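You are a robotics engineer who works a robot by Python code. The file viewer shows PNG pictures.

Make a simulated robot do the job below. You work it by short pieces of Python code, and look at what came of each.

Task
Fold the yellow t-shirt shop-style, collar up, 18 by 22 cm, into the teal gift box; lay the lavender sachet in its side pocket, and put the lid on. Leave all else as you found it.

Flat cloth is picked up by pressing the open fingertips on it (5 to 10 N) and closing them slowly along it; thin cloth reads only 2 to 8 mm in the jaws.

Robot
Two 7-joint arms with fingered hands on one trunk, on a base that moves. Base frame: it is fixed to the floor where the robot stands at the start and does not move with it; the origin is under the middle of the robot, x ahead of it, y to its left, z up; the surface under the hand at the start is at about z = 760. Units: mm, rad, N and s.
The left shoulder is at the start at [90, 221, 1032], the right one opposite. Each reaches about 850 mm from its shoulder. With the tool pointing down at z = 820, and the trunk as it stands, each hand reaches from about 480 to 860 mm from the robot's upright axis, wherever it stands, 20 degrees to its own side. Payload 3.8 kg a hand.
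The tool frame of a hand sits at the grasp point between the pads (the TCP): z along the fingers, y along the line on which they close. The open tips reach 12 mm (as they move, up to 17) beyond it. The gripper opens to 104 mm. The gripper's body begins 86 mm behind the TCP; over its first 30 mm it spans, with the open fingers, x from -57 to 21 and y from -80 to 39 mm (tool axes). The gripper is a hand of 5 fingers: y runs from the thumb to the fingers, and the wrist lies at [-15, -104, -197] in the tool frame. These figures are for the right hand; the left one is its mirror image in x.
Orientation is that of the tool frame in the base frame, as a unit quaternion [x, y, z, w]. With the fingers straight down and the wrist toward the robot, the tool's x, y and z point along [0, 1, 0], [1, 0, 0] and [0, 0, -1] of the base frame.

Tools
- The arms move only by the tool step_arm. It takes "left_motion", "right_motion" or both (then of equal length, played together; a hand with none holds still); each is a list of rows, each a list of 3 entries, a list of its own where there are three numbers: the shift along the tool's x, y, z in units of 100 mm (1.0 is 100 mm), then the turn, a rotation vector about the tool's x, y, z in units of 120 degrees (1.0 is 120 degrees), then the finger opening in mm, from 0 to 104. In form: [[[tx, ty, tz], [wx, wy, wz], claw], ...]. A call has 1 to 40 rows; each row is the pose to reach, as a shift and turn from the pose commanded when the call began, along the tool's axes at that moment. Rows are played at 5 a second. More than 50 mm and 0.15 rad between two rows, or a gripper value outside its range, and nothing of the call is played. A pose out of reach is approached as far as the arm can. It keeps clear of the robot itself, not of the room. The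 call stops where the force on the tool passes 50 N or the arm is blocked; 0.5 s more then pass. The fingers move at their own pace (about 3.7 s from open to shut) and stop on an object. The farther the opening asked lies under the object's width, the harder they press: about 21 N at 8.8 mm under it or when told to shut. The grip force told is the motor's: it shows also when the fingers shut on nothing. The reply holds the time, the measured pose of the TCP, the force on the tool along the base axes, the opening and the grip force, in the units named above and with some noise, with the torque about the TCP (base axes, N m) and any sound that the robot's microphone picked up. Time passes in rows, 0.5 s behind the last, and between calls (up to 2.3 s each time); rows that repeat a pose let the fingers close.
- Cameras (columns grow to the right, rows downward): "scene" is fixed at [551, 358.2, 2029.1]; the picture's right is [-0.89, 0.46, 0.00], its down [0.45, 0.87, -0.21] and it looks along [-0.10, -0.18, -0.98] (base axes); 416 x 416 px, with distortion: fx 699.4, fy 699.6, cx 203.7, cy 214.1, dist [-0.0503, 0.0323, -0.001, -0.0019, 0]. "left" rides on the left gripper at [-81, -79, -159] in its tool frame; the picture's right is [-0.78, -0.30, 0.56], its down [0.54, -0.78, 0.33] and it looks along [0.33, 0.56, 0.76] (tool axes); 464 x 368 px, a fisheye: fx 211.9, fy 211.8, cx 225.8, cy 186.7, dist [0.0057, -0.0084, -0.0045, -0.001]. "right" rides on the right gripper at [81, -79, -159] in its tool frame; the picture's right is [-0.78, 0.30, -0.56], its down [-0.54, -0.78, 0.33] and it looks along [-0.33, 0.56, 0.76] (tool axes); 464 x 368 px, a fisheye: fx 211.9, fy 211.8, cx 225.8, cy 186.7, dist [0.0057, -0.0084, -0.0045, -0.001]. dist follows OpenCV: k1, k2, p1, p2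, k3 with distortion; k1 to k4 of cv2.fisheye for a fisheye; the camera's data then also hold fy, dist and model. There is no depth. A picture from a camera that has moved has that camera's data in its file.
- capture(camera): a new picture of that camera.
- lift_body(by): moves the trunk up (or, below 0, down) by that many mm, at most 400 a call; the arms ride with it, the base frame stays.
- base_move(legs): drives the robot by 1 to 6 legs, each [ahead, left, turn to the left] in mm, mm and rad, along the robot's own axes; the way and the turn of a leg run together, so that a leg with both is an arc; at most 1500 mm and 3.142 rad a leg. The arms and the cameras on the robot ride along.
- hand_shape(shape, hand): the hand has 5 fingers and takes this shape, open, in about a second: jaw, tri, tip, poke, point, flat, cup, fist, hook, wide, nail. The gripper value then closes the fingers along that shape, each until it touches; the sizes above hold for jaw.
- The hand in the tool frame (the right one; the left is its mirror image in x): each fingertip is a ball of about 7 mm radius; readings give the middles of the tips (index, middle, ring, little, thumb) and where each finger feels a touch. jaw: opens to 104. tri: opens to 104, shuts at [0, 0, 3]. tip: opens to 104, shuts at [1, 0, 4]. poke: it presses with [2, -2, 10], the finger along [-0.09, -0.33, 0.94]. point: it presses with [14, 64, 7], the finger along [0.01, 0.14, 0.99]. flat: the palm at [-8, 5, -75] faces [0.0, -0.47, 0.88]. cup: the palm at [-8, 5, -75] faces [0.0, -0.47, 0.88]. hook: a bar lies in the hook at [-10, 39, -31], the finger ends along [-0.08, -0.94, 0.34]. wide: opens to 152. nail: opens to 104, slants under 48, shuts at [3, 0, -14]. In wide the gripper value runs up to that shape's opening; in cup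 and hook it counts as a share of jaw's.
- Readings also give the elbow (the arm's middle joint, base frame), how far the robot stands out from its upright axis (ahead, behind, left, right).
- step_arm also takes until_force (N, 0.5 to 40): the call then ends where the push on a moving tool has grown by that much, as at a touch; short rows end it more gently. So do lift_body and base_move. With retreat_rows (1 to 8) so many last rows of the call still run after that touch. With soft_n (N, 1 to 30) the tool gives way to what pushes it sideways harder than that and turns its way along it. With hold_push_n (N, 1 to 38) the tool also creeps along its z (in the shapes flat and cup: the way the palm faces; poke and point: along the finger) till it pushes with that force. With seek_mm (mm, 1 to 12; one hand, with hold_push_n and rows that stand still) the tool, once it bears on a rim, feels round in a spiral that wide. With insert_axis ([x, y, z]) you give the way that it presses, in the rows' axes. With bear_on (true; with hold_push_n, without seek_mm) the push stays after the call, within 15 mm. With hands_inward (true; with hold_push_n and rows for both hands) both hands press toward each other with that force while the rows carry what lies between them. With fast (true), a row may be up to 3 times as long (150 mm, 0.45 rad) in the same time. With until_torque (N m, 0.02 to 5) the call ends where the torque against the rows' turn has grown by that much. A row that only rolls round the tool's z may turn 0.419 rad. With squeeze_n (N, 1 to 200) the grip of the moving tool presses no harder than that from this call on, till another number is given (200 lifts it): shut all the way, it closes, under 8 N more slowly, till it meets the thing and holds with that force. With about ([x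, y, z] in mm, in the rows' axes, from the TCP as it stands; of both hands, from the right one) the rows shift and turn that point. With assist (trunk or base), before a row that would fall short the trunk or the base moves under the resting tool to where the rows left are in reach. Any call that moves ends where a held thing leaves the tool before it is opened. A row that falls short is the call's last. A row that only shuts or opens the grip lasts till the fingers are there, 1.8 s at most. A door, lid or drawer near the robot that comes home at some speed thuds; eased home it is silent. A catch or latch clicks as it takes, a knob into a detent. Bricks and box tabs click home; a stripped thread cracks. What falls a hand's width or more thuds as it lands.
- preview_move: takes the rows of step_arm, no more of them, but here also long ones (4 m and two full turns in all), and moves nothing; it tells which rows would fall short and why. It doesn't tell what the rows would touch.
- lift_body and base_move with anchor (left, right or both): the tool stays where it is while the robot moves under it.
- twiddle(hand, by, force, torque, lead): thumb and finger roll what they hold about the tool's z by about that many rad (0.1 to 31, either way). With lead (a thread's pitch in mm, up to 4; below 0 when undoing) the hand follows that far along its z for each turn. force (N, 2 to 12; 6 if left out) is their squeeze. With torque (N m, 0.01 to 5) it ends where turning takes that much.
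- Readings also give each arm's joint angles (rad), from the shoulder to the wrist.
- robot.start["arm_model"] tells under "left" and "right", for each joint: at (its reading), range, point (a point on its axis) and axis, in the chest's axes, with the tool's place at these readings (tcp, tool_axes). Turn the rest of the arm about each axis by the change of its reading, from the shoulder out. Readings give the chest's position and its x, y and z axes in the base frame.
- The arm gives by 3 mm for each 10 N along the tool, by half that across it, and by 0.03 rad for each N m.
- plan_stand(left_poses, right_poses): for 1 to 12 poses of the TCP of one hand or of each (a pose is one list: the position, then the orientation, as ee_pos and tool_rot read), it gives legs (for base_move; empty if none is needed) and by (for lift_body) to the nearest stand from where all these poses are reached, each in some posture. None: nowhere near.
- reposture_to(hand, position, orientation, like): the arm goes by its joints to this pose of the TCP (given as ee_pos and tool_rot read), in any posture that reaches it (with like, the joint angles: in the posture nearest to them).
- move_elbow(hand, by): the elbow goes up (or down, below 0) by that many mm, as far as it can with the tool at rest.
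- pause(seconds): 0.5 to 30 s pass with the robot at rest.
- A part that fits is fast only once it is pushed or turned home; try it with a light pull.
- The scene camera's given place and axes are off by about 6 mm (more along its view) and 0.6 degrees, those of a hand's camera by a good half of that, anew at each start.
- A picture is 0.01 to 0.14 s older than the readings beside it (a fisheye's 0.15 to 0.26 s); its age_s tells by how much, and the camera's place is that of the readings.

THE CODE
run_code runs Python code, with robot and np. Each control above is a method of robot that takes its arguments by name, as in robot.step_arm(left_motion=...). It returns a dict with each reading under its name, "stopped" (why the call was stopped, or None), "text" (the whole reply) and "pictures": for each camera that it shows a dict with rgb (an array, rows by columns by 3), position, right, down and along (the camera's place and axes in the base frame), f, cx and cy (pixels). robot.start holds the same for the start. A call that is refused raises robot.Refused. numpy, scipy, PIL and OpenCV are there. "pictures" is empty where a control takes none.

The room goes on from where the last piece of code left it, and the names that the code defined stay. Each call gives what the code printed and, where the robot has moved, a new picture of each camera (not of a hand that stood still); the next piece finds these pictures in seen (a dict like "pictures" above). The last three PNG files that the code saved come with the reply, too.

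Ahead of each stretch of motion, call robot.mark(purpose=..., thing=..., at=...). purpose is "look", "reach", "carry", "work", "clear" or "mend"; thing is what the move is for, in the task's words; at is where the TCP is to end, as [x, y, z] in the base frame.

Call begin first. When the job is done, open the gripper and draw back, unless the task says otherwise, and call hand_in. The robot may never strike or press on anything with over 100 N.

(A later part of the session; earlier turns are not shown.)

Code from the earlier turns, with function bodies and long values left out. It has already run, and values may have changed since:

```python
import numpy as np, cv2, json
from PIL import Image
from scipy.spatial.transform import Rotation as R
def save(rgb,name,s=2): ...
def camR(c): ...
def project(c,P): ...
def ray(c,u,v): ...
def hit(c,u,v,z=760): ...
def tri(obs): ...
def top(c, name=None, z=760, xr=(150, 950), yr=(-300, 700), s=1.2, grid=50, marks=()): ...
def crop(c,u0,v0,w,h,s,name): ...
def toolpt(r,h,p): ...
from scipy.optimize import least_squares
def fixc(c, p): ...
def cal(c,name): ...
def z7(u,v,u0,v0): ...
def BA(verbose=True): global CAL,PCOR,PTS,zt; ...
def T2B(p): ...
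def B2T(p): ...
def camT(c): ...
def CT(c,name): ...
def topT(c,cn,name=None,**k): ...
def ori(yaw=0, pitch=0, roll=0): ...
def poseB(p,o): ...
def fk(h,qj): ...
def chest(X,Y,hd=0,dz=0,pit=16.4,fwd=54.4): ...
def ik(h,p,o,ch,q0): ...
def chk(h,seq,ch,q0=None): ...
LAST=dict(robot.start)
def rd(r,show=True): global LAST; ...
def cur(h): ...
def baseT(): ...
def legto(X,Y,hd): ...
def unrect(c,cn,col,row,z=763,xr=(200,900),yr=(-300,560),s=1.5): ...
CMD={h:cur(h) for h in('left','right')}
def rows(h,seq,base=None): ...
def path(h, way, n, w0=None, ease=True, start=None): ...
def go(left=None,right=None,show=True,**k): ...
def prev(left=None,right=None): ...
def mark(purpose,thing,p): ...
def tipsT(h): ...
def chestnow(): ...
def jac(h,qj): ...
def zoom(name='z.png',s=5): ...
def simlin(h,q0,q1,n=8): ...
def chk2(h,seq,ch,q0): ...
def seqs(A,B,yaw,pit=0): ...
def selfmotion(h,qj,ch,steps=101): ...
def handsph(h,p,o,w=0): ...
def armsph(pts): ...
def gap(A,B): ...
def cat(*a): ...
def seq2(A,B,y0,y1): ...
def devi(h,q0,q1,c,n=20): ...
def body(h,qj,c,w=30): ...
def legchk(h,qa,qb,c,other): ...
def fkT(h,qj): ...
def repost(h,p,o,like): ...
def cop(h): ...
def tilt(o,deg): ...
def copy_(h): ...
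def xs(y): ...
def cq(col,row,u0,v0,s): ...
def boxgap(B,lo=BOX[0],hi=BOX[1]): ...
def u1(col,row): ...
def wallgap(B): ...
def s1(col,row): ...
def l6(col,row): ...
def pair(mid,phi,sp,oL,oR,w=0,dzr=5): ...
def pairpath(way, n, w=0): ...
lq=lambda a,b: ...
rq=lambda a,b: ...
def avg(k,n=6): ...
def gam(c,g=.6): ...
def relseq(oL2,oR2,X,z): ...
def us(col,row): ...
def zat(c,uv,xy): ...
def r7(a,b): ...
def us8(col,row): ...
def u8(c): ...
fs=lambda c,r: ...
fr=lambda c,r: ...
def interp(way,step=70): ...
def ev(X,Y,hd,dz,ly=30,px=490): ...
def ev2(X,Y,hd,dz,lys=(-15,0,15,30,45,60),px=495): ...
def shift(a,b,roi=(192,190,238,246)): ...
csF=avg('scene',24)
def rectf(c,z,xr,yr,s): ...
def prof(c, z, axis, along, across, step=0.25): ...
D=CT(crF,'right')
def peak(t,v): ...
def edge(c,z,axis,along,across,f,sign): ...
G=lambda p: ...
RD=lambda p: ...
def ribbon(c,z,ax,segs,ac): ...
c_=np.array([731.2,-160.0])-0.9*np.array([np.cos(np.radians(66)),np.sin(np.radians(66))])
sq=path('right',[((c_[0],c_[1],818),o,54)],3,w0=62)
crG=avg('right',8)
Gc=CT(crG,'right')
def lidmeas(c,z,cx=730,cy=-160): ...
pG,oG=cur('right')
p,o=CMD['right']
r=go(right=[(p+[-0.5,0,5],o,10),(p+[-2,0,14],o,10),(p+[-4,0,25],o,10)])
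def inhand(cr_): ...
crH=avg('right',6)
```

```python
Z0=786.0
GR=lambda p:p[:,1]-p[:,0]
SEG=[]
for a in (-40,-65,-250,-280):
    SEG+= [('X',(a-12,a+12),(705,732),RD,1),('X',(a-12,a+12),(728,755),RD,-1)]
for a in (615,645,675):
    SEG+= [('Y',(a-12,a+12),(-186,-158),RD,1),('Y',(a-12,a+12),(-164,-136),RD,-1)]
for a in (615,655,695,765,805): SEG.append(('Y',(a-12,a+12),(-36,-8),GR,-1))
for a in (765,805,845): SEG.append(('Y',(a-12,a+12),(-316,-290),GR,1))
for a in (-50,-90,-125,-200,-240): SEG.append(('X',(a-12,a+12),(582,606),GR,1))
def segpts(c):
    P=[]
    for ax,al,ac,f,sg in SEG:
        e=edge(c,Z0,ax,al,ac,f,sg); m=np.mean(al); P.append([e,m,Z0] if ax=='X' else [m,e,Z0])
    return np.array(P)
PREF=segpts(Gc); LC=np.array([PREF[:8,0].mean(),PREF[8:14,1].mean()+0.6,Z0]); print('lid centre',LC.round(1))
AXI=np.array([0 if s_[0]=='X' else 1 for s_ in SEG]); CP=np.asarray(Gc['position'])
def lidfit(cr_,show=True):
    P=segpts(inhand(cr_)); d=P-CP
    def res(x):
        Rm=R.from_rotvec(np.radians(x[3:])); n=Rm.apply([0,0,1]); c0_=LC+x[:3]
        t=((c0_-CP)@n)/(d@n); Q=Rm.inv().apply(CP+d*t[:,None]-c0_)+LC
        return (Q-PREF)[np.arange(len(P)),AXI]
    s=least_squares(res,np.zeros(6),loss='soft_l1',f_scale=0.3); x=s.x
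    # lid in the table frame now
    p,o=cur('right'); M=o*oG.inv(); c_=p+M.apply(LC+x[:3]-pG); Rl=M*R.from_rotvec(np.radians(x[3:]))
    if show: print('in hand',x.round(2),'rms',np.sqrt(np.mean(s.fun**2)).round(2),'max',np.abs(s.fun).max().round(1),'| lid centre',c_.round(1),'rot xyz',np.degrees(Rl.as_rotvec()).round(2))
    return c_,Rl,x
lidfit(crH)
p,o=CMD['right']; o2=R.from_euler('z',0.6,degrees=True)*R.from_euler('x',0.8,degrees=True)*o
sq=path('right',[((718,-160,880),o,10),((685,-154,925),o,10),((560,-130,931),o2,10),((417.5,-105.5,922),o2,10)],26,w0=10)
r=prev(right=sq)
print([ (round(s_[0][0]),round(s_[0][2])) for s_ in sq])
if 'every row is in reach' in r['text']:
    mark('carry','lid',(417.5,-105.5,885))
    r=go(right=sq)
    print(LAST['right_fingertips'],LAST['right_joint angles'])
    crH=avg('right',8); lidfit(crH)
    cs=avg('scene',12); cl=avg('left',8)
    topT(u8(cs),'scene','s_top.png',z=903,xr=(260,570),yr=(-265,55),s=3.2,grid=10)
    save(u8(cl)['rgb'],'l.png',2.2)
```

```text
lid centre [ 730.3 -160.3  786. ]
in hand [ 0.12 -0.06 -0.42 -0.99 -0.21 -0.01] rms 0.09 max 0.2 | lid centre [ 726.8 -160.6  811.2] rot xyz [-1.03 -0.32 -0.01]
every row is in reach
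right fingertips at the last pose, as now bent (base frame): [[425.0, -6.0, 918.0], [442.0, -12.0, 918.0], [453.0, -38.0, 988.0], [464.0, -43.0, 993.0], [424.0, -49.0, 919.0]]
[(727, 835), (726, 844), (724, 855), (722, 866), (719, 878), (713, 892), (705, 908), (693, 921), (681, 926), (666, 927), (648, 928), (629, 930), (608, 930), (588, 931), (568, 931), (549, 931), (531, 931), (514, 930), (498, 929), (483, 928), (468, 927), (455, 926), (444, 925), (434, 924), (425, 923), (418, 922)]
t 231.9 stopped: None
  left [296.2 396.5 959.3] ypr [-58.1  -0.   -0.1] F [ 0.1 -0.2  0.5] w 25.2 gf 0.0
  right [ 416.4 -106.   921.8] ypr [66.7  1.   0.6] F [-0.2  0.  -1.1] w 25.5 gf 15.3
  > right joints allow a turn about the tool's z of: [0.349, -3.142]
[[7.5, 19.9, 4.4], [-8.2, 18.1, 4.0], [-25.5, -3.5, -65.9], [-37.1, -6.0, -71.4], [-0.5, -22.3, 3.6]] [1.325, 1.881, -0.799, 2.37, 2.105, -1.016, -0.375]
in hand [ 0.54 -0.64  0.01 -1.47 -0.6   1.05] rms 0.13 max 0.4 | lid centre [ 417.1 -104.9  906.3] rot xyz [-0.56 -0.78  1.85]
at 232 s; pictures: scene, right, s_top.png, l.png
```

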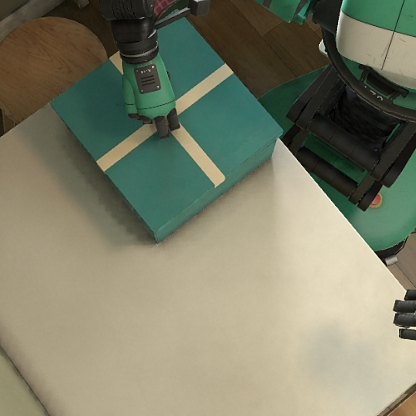

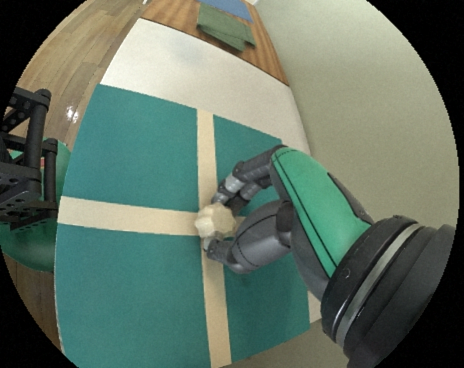

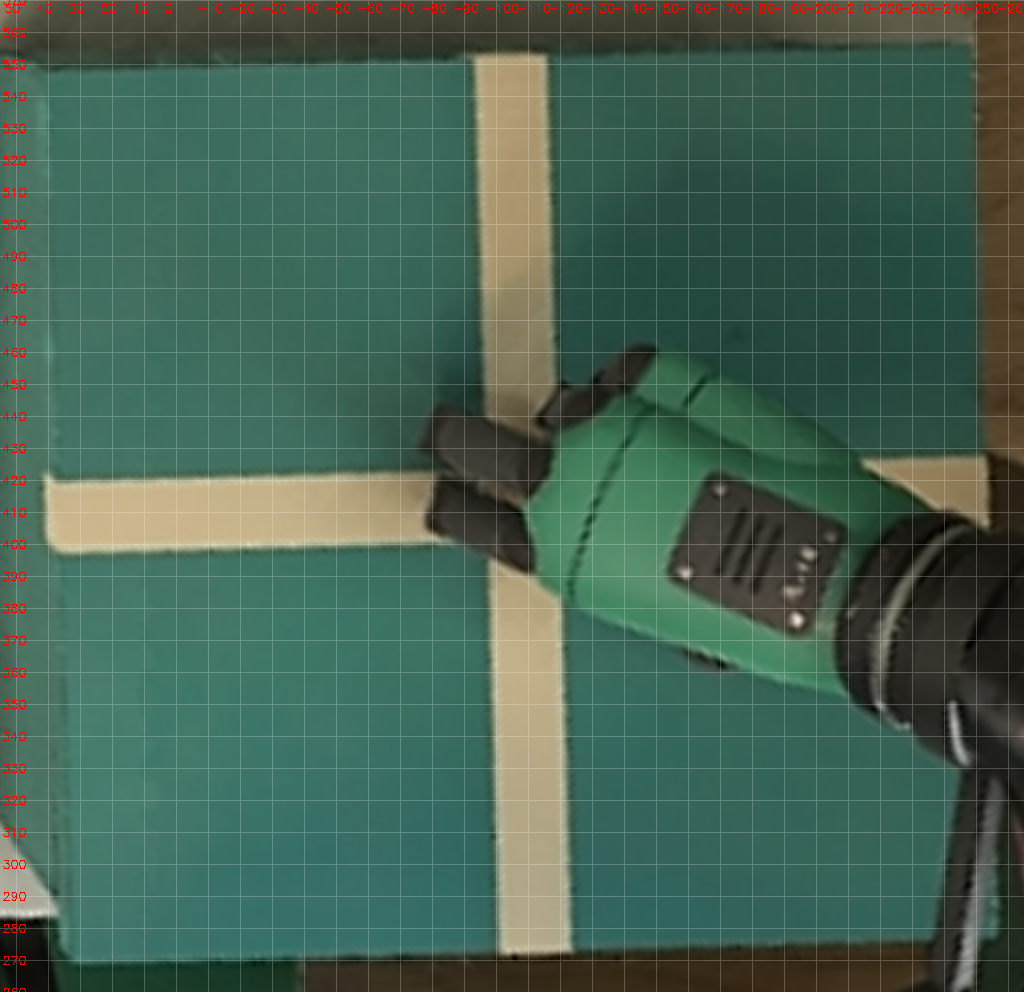

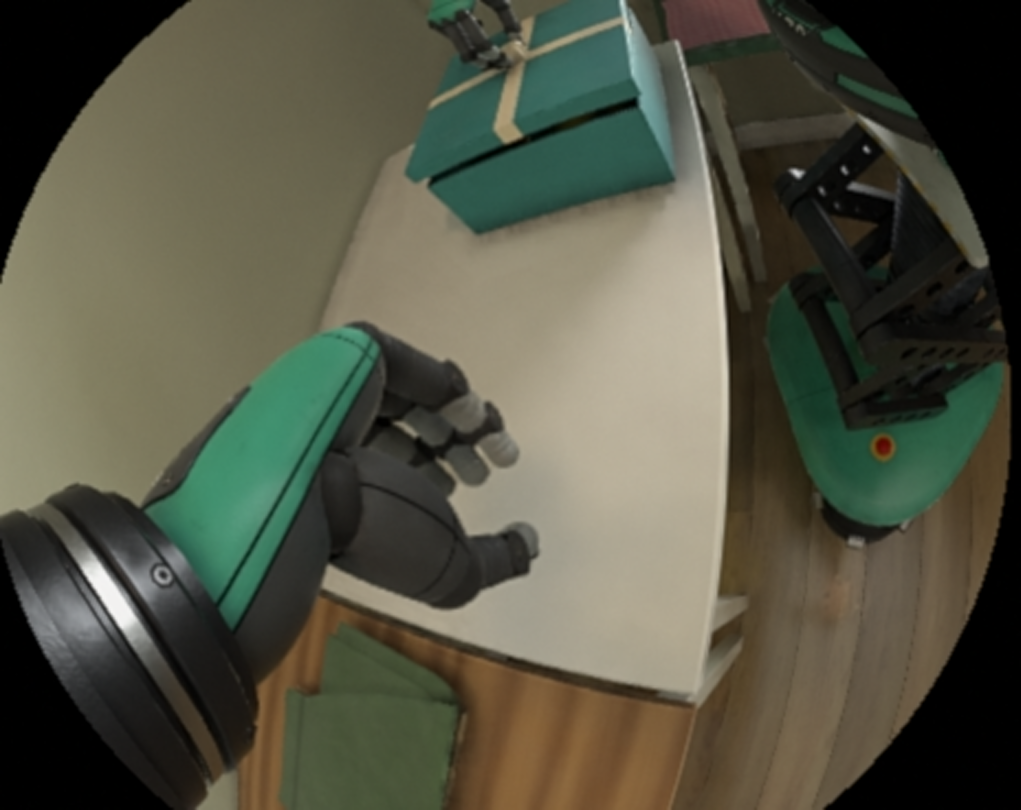

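```python
cs=avg('scene',16); cl=avg('left',12); crH=avg('right',8); cH,RH,_=lidfit(crH)
def scenelid(cs,z,cx=413,cy=-107):
    S=CT(cs,'scene'); out=[];o2=[]
    for a in (125,100,75,50):
        e1=edge(S,z,'X',(cy+a-12,cy+a+12),(cx-24,cx+24),RD,1); e2=edge(S,z,'X',(cy+a-12,cy+a+12),(cx-24,cx+24),RD,-1); out.append((cy+a,(e1+e2)/2))
    for a in (-120,-95,-70,-45,50,75,100,122):
        e1=edge(S,z,'Y',(cx+a-12,cx+a+12),(cy-24,cy+24),RD,1); e2=edge(S,z,'Y',(cx+a-12,cx+a+12),(cy-24,cy+24),RD,-1); o2.append((cx+a,(e1+e2)/2))
    out=np.array(out);o2=np.array(o2); k1=np.polyfit(out[:,0],out[:,1],1); k2=np.polyfit(o2[:,0],o2[:,1],1)
    far=[edge(S,z,'X',(cy+a-14,cy+a+14),(cx+130,cx+150),GR,-1) for a in (-110,-70,-35,35,70,110)]
    near=[edge(S,z,'X',(cy+a-14,cy+a+14),(cx-150,cx-130),G,1) for a in (-110,-70,-35,35,70,110)]
    right=[edge(S,z,'Y',(cx+a-14,cx+a+14),(cy-152,cy-133),GR,1) for a in (50,85,115)]
    print('z',z,'ribbon centre',round(np.polyval(k1,cy),1),round(np.polyval(k2,cx),1),'yaw',np.degrees([-k1[0],k2[0]]).round(2),'far',np.round(far,1),'near',np.round(near,1),'right',np.round(right,1))
for z in (898,903,908): scenelid(cs,z)
crop(u8(cl),175,0,145,115,7,'lc.png')
print(CT(cl,'left')['position'])
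```

```text
in hand [ 0.53 -0.65  0.02 -1.47 -0.6   1.05] rms 0.14 max 0.4 | lid centre [ 417.1 -104.9  906.3] rot xyz [-0.56 -0.78  1.85]
z 898 ribbon centre 411.2 -110.0 yaw [1.57 1.58] far [555.3 554.3 553.2 551.  549.8 548.7] near [274.1 272.9 271.8 270.  269.  268. ] right [-253.8 -252.9 -252. ]
z 903 ribbon centre 412.1 -108.4 yaw [1.57 1.58] far [555.5 554.6 553.5 551.3 550.2 549. ] near [275.6 274.4 273.3 271.5 270.6 269.5] right [-251.5 -250.7 -249.8]
z 908 ribbon centre 413.1 -106.9 yaw [1.57 1.58] far [555.9 555.  553.8 551.6 550.5 549.3] near [277.1 276.  274.8 273.  272.1 271. ] right [-249.3 -248.5 -247.5]
[ 188.57050912  420.94752426 1113.41043306]
at 232 s; pictures: lc.png
```

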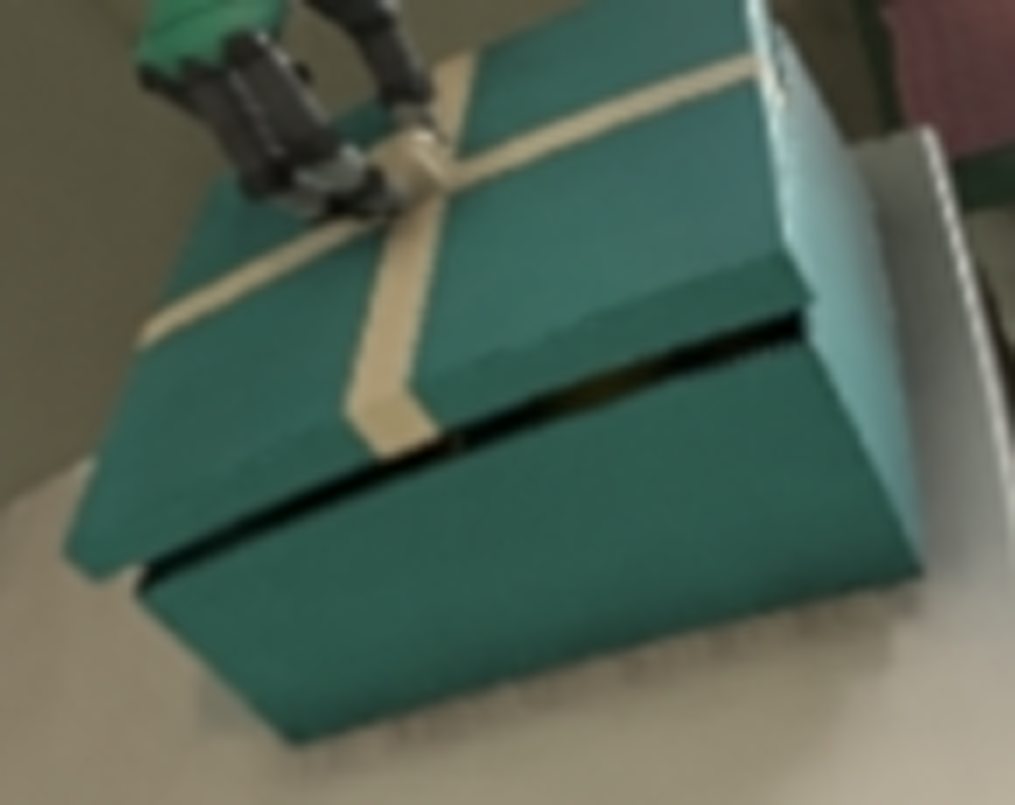

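```python
L=CT(cl,'left'); S=CT(cs,'scene'); S0=CT(csF,'scene')
fl=lambda c,r:cq(c,r,175,0,7)
def onY(c,uv,Y0,yaw=0.83):
    r_=ray(c,*uv); p=np.asarray(c['position'],float); n=np.array([-np.sin(np.radians(yaw)),np.cos(np.radians(yaw)),0])
    t=((np.array([414,Y0,0])-p)@n)/(r_@n); return (p+t*r_).round(1)
for nm,uv in (('rim NL',(803,338)),('rim FL',(137,592)),('bot NL',(922,575)),('bot FL',(295,745))): print(nm,onY(L,fl(*uv),31))
for nm,uv in (('top NL',(785,248)),('top FL',(63,550)),('bot NL',(812,298)),('bot FL',(97,582)),('rib top f',(347,408)),('rib top n',(411,383)),('rib bot f',(383,458)),('rib bot n',(439,432))): print('lid',nm,onY(L,fl(*uv),35,1.57))
# side view rectified on the left wall plane
def sideview(c,Y0,name,xr=(255,575),zr=(750,930),s=3.2):
    X=xr[1]-(np.arange(int((xr[1]-xr[0])*s))+.5)/s; Z=zr[1]-(np.arange(int((zr[1]-zr[0])*s))+.5)/s
    XX,ZZ=np.meshgrid(X,Z); P=np.stack([XX,Y0+(XX-414)*np.tan(np.radians(0.83)),ZZ],-1).reshape(-1,3)
    uv=np.asarray(project(c,P)).reshape(len(Z),len(X),2).astype(np.float32)
    im=cv2.remap(np.asarray(c['rgb'],np.float32),uv[...,0],uv[...,1],cv2.INTER_CUBIC); im=np.clip(im*1.6,0,255).astype(np.uint8)
    for z in range(zr[0],zr[1],10):
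        y=int((zr[1]-z)*s); im[y:y+1,::4]=255; cv2.putText(im,str(z),(0,y),0,0.35,(255,0,0))
    for x in range(260,xr[1],10):
        u=int((xr[1]-x)*s); im[::4,u:u+1]=255
        if x%20==0: cv2.putText(im,str(x),(u-10,10),0,0.35,(255,0,0))
    if name: Image.fromarray(im).save(name)
    return im
sideview(L,33,'side.png')
topT(u8(cs),'scene','s_top.png',z=903,xr=(255,575),yr=(0,70),s=3.2,grid=10)
```

```text
rim NL [275.7  29.  866.1]
rim FL [536.1  32.8 864.8]
bot NL [273.9  29.  760.2]
bot FL [537.   32.8 762.8]
lid top NL [267.3  31.  899.2]
lid top FL [540.4  38.5 899.6]
lid bot NL [267.1  31.  880.2]
lid bot FL [540.9  38.5 880.3]
lid rib top f [414.2  35.  900.7]
lid rib top n [390.8  34.4 899.7]
lid rib bot f [415.9  35.1 877.5]
lid rib bot n [393.8  34.4 878.6]
at 232 s; pictures: side.png, s_top.png
```

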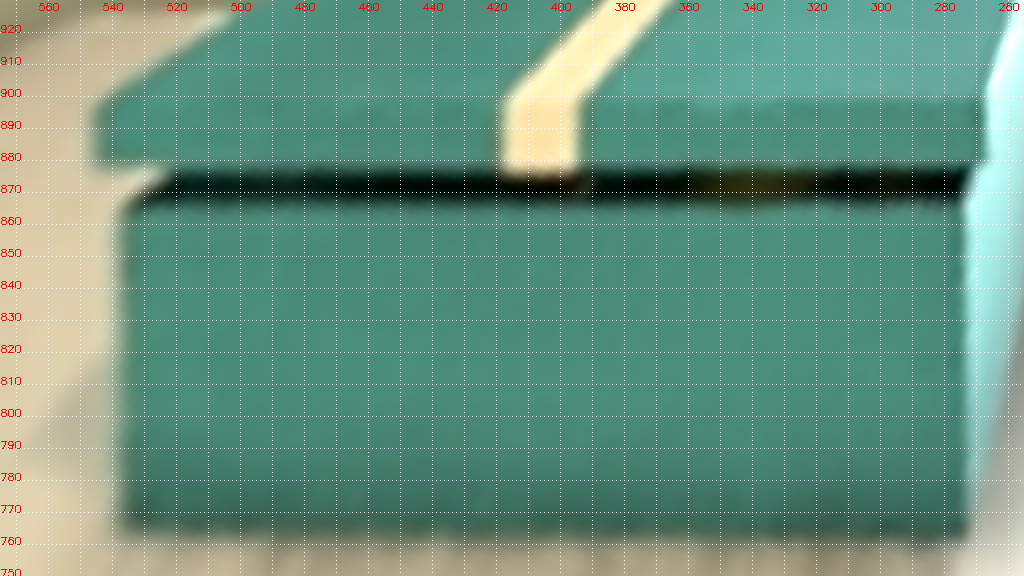

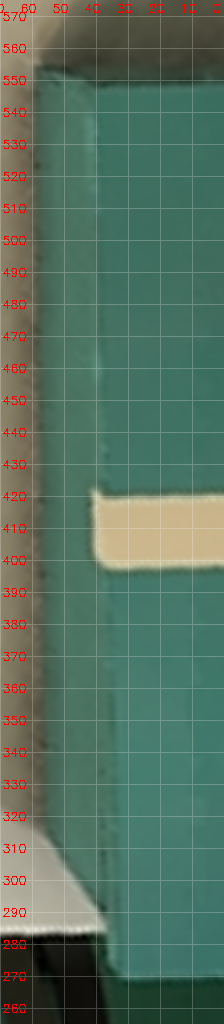

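```python
p,o=CMD['right']
o3=R.from_euler('z',-0.75,degrees=True)*R.from_euler('xy',[0.5,0.25],degrees=True)*o
p3=p+[1.7,1.0,-9.5]
mark('carry','lid',p3+[0,0,-23])
r=go(right=[(p+[1.2,0.7,-4],o3,10),(p+[1.7,1.0,-8],o3,10),(p3,o3,10)])
cs=avg('scene',16); cl=avg('left',12); crH=avg('right',8); cH,RH,_=lidfit(crH)
for z in (890,893,896): scenelid(cs,z,414,-107)
crop(u8(cl),175,0,145,115,7,'lc.png'); L=CT(cl,'left'); sideview(L,33,'side.png')
```

```text
t 232.8 stopped: None
  left [296.3 396.5 959.3] ypr [-58.1  -0.   -0.1] F [ 0.3 -0.3  0.5] w 25.2 gf 0.1
  right [ 418.7 -104.9  912.9] ypr [65.8  1.1  1.1] F [-0.1  0.2 -1.1] w 25.5 gf 15.1
  > right joints allow a turn about the tool's z of: [0.349, -3.142]
in hand [ 0.38 -0.57 -0.06 -1.4  -0.61  0.49] rms 0.11 max 0.2 | lid centre [ 419.2 -103.7  897.4] rot xyz [-0.13 -0.41  0.48]
z 890 ribbon centre 413.5 -108.3 yaw [0.72 0.78] far [555.5 555.2 554.7 554.  553.3 552.8] near [274.5 273.9 273.6 272.5 272.1 271.7] right [-252.8 -252.  -251.5]
z 893 ribbon centre 414.0 -107.4 yaw [0.72 0.78] far [555.7 555.3 554.9 554.  553.5 553. ] near [275.4 274.8 274.5 273.4 273.  272.6] right [-251.3 -250.8 -250.3]
z 896 ribbon centre 414.5 -106.4 yaw [0.72 0.78] far [555.8 555.5 555.  554.2 553.7 553.2] near [276.3 275.7 275.4 274.3 273.9 273.5] right [-250.  -249.3 -249. ]
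at 233 s; pictures: scene, right, lc.png, side.png
```

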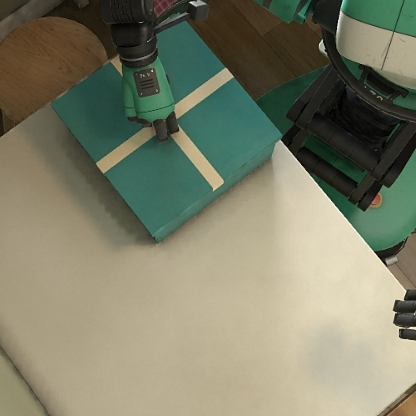

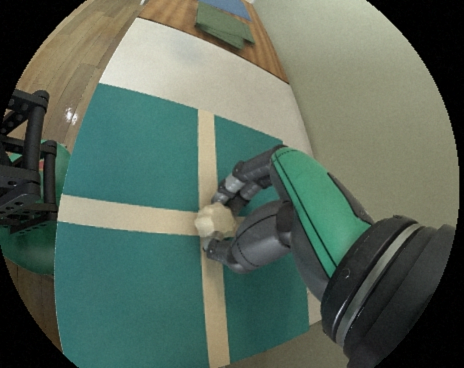

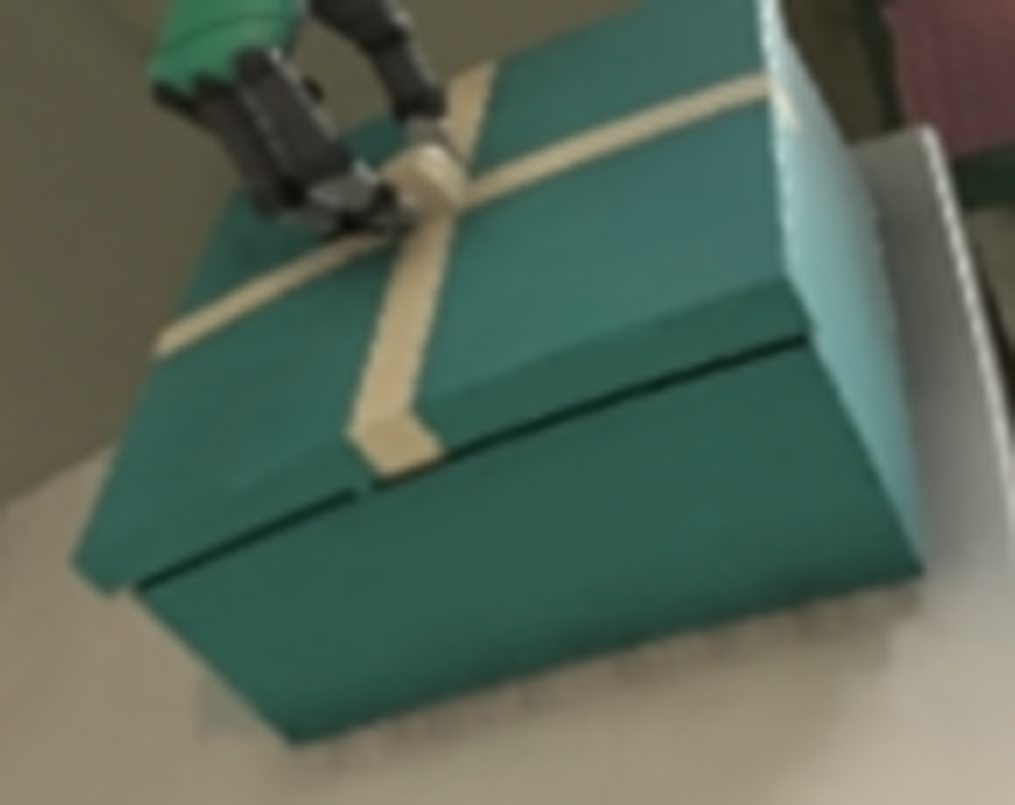

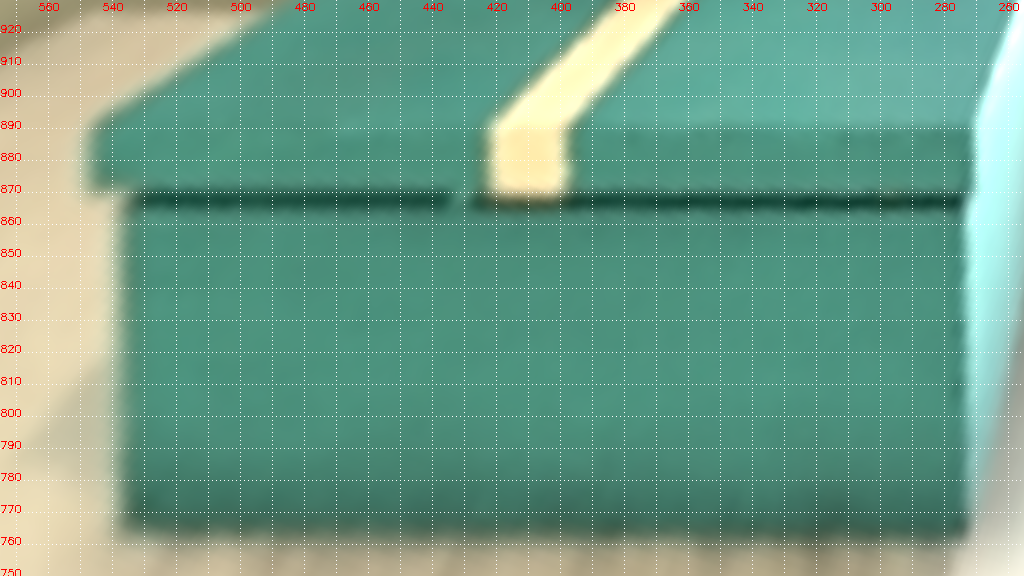

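```python
p,o=CMD['right']
mark('work','lid',p+[0,0,-24])
r=go(right=[(p+[0,0,-d],o,10) for d in (3,6,9,13,17,21,24,27,30)],until_force=3.5)
print(r.get('right_torque'))
cs=avg('scene',12); cl=avg('left',12); crH=avg('right',8); cH,RH,_=lidfit(crH)
for z in (866,869,872): scenelid(cs,z,414,-107)
crop(u8(cl),175,0,145,115,7,'lc.png'); L=CT(cl,'left'); sideview(L,33,'side.png')
```

```text
t 235.3 stopped: stopped in row 9 (right hand): the force on the tool changed by as much as was asked; the commanded pose now lies on the row's line, as far along as the tool got
  left [296.2 396.6 959.3] ypr [-58.1  -0.   -0.1] F [0.4 0.2 0.2] w 25.2 gf 0.0
  right [ 419.2 -104.5  887.5] ypr [65.8  1.2  0.9] F [ 0.2  0.2 -0.2] w 25.5 gf 14.5
  > right joints allow a turn about the tool's z of: [0.175, -3.142]
  > stopped in row 9 (right hand): the force on the tool changed by as much as was asked; the commanded pose now lies on the row's line, as far along as the tool got
[-0.01, -0.03, -0.02]
in hand [ 0.38 -0.53  0.03 -1.24 -0.39  0.47] rms 0.1 max 0.2 | lid centre [ 419.7 -103.2  872. ] rot xyz [-0.01 -0.3   0.47]
z 866 ribbon centre 413.9 -107.7 yaw [0.72 0.72] far [555.8 555.3 555.  554.1 553.5 553. ] near [275.2 274.7 274.3 273.2 272.8 272.3] right [-251.3 -251.  -250.5]
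z 869 ribbon centre 414.4 -106.8 yaw [0.72 0.72] far [556.  555.5 555.2 554.3 553.7 553.2] near [276.1 275.6 275.2 274.1 273.7 273.2] right [-250.  -249.6 -249.3]
z 872 ribbon centre 414.9 -105.9 yaw [0.71 0.72] far [556.  555.7 555.3 554.4 553.8 553.3] near [276.9 276.4 276.  275.  274.6 274. ] right [-248.8 -248.3 -248. ]
at 235 s; pictures: scene, right, lc.png, side.png
```

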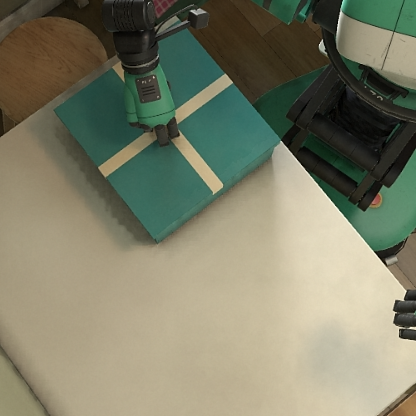

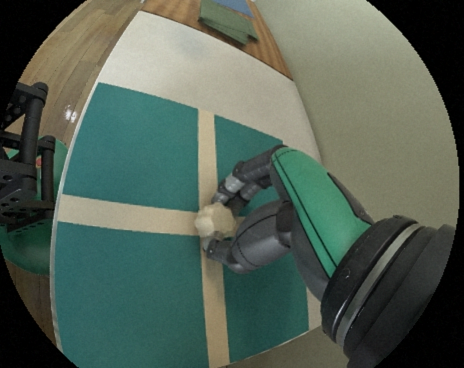

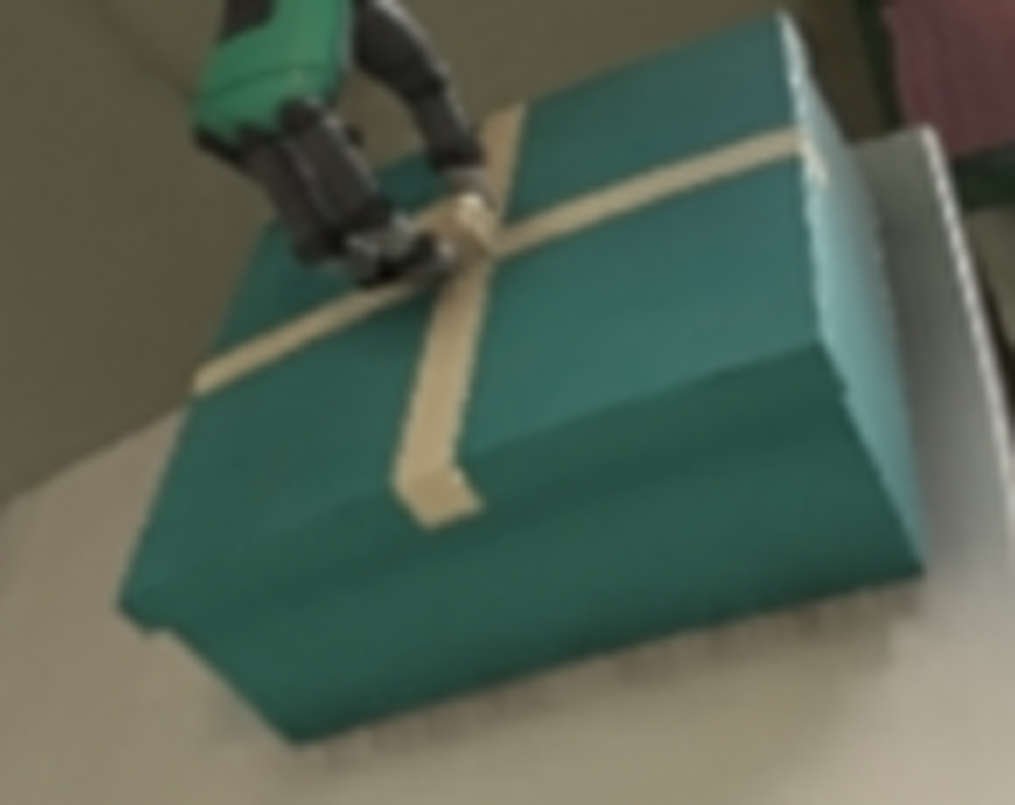

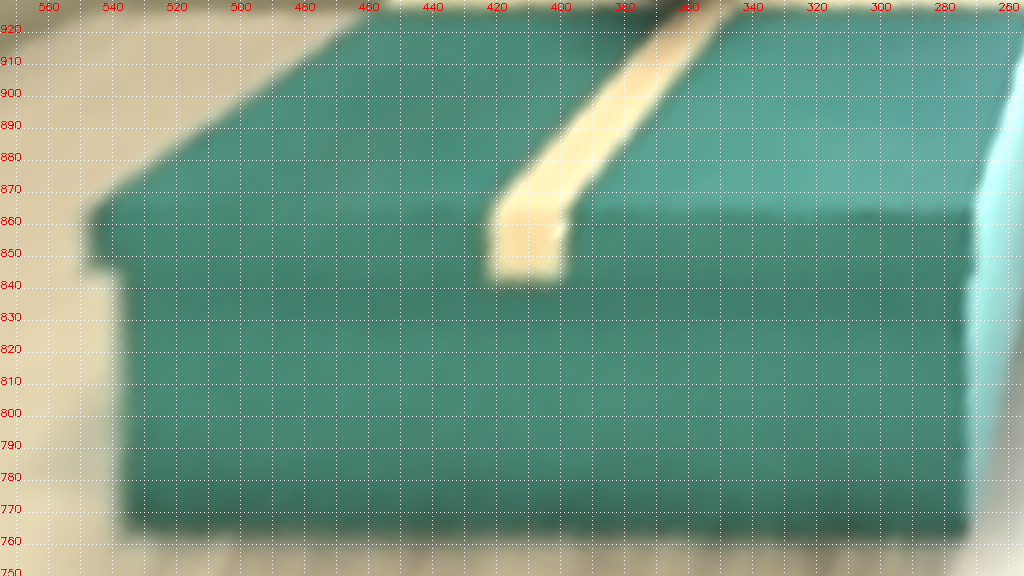

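```python
p,o=CMD['right']
mark('work','lid',p)
r=go(right=[(p,o,10)]*5,hold_push_n=10)
print(r.get('right_torque'),r.get('right_touch'), [ (k,v) for k,v in r.items() if 'sound' in k])
cs=avg('scene',12); cl=avg('left',12); crH=avg('right',8); cH,RH,_=lidfit(crH)
scenelid(cs,868,414,-107)
L=CT(cl,'left'); sideview(L,33,'side.png')
```

```text
t 236.8 stopped: None
  left [295.8 396.5 959.3] ypr [-58.1   0.1  -0.1] F [0.1 0.1 0.2] w 25.2 gf 0.1
  right [ 419.2 -104.2  886.1] ypr [65.7  1.4  0.7] F [-0.6 -0.9  7.7] w 25.9 gf 15.8
  > right joints allow a turn about the tool's z of: [0.175, -3.142]
[-0.02, 0.01, 0.0] [[6.9, 14.9, 3.9], [-6.1, 13.7, 4.0], None, None, [-0.7, -16.6, 3.2]] []
in hand [ 0.29 -0.66  0.64 -1.29 -0.21  0.5 ] rms 0.1 max 0.2 | lid centre [ 419.7 -103.   871.3] rot xyz [ 0.09 -0.4   0.38]
z 868 ribbon centre 414.1 -106.9 yaw [0.73 0.73] far [555.7 555.1 554.8 554.  553.3 552.8] near [275.7 275.1 274.7 273.7 273.3 272.7] right [-250.2 -249.9 -249.3]
at 237 s; pictures: scene, side.png
```

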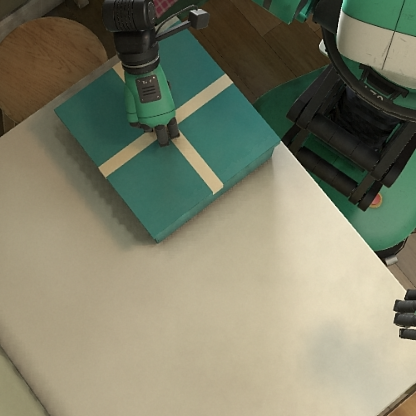

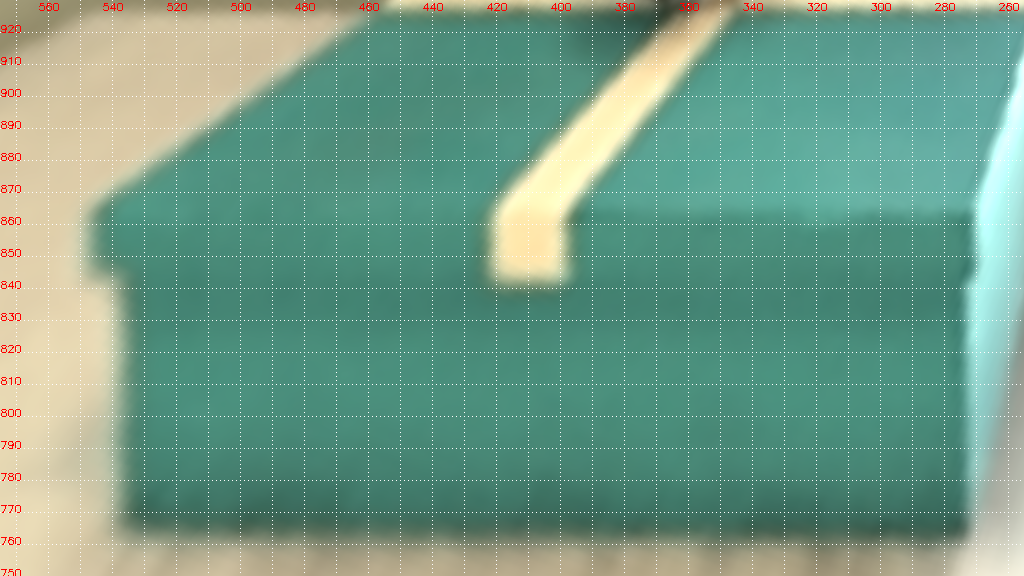

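```python
p,o=CMD['right']
sq=[(p+[0,0,1],o,40),(p+[0,0,1],o,55)]
sq2=path('right',[(p+[0,-2,45],o,62),((415,-150,990),ori(64),70),((405,-260,1030),ori(58),70)],12,w0=55,start=(p+[0,0,1],o))
r=prev(right=sq+sq2)
if 'every row is in reach' in r['text']:
    mark('clear','lid',sq2[-1][0])
    r=go(right=[(p,o,55)],squeeze_n=200)
    if LAST['right_gripper_width']>45:
        r=go(right=sq2)
cs=avg('scene',12); cl=avg('left',12); cr=avg('right',6)
scenelid(cs,868,414,-107)
L=CT(cl,'left'); sideview(L,33,'side.png')
save(u8(cs)['rgb'],'s.png',2.4); save(u8(cr)['rgb'],'r.png',2.2)
```

```text
every row is in reach
right fingertips at the last pose, as now bent (base frame): [[446.0, -160.0, 1022.0], [461.0, -168.0, 1022.0], [468.0, -194.0, 1092.0], [478.0, -200.0, 1097.0], [438.0, -202.0, 1023.0]]
t 239.4 stopped: None
  left [296.3 396.6 959.4] ypr [-58.1  -0.   -0.1] F [0.2 0.5 0.2] w 25.2 gf 0.1
  right [ 419.1 -104.3  887.1] ypr [65.8  1.3  0.8] F [-0.3 -0.3 -0.2] w 54.9 gf 0.0
  > right joints allow a turn about the tool's z of: [0.175, -3.142]
t 242.3 stopped: None
  left [296.3 396.6 959.3] ypr [-58.1  -0.   -0.1] F [0.1 0.2 0.2] w 25.2 gf 0.0
  right [ 405.2 -260.1 1026.8] ypr [58.  -0.1  0.3] F [-0.3  0.2  0.1] w 70.0 gf 0.1
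  > right joints allow a turn about the tool's z of: [3.665, -1.047]
z 868 ribbon centre 414.2 -106.8 yaw [0.72 0.69] far [555.7 555.2 554.9 554.  553.5 553.2] near [275.7 275.2 274.8 273.8 273.4 272.9] right [-250.2 -249.8 -249.4]
at 242 s; pictures: scene, right, side.png, s.png, r.png
```

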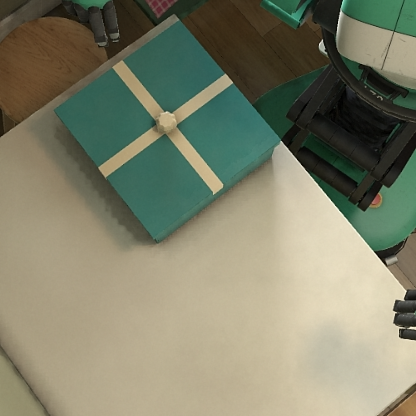

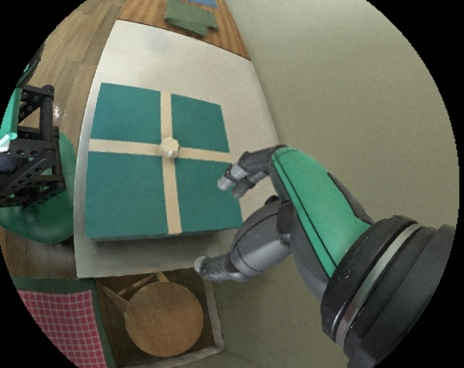

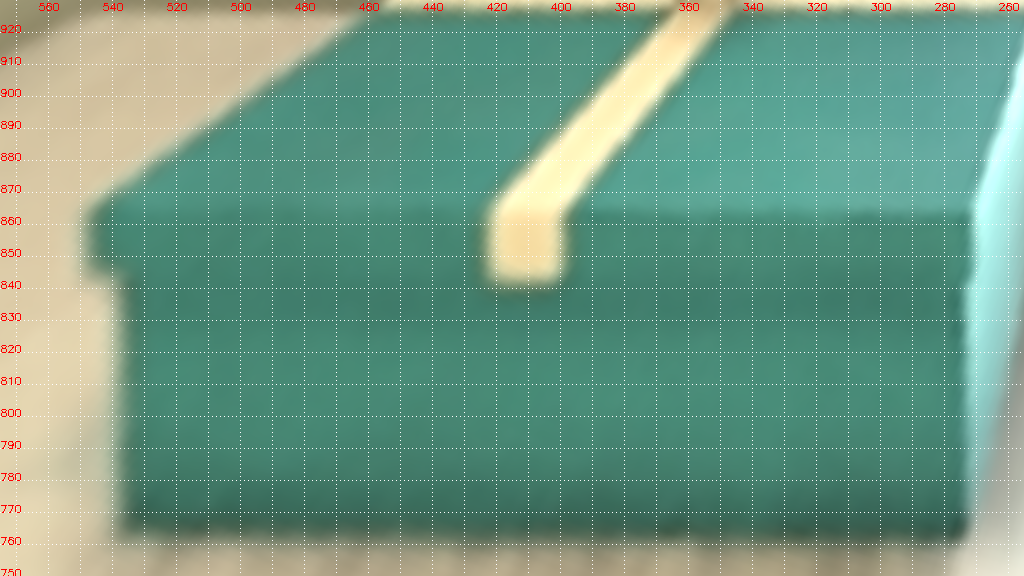

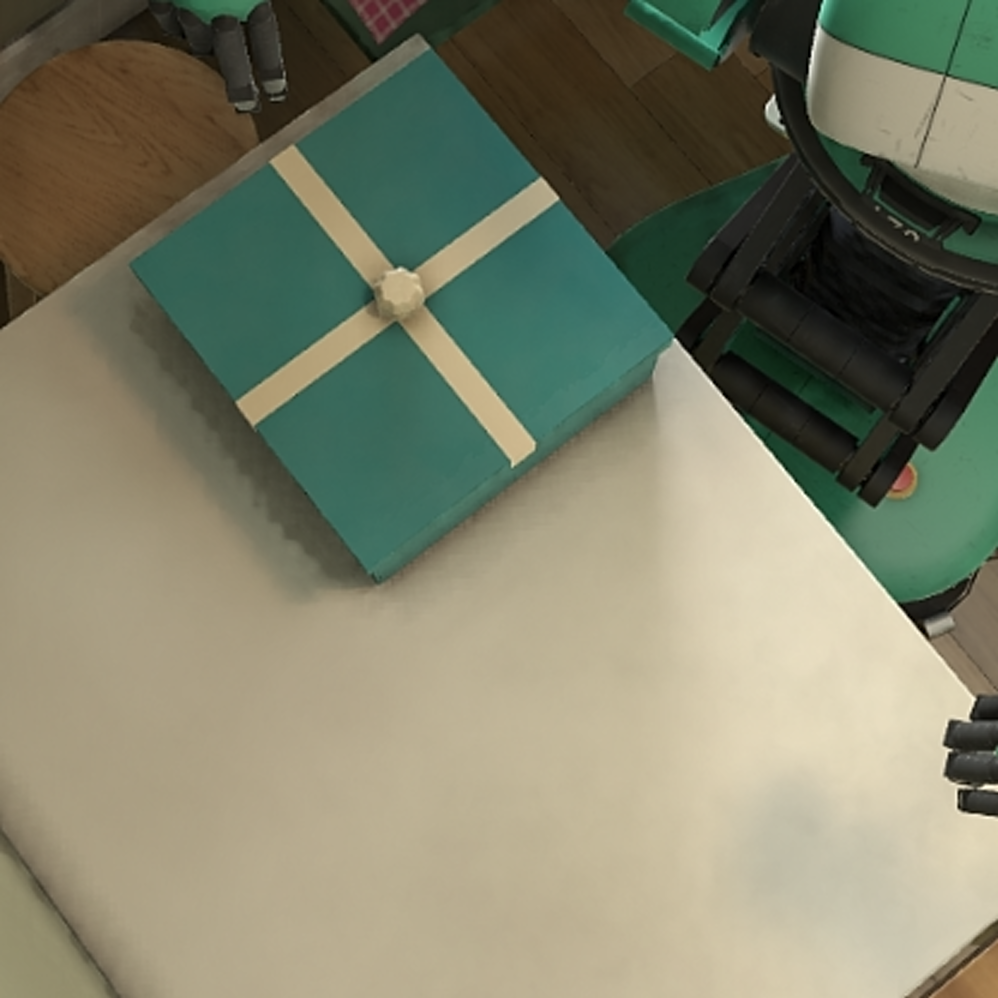

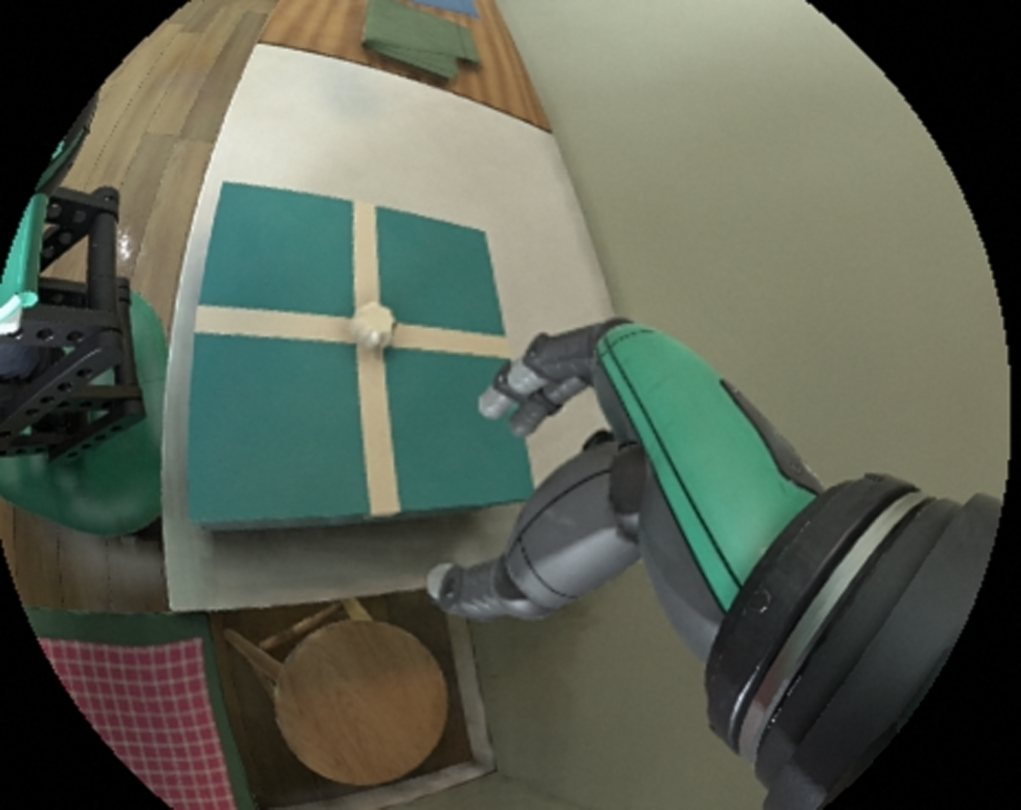

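Request:
hand_in()

```text
Handed in.
```

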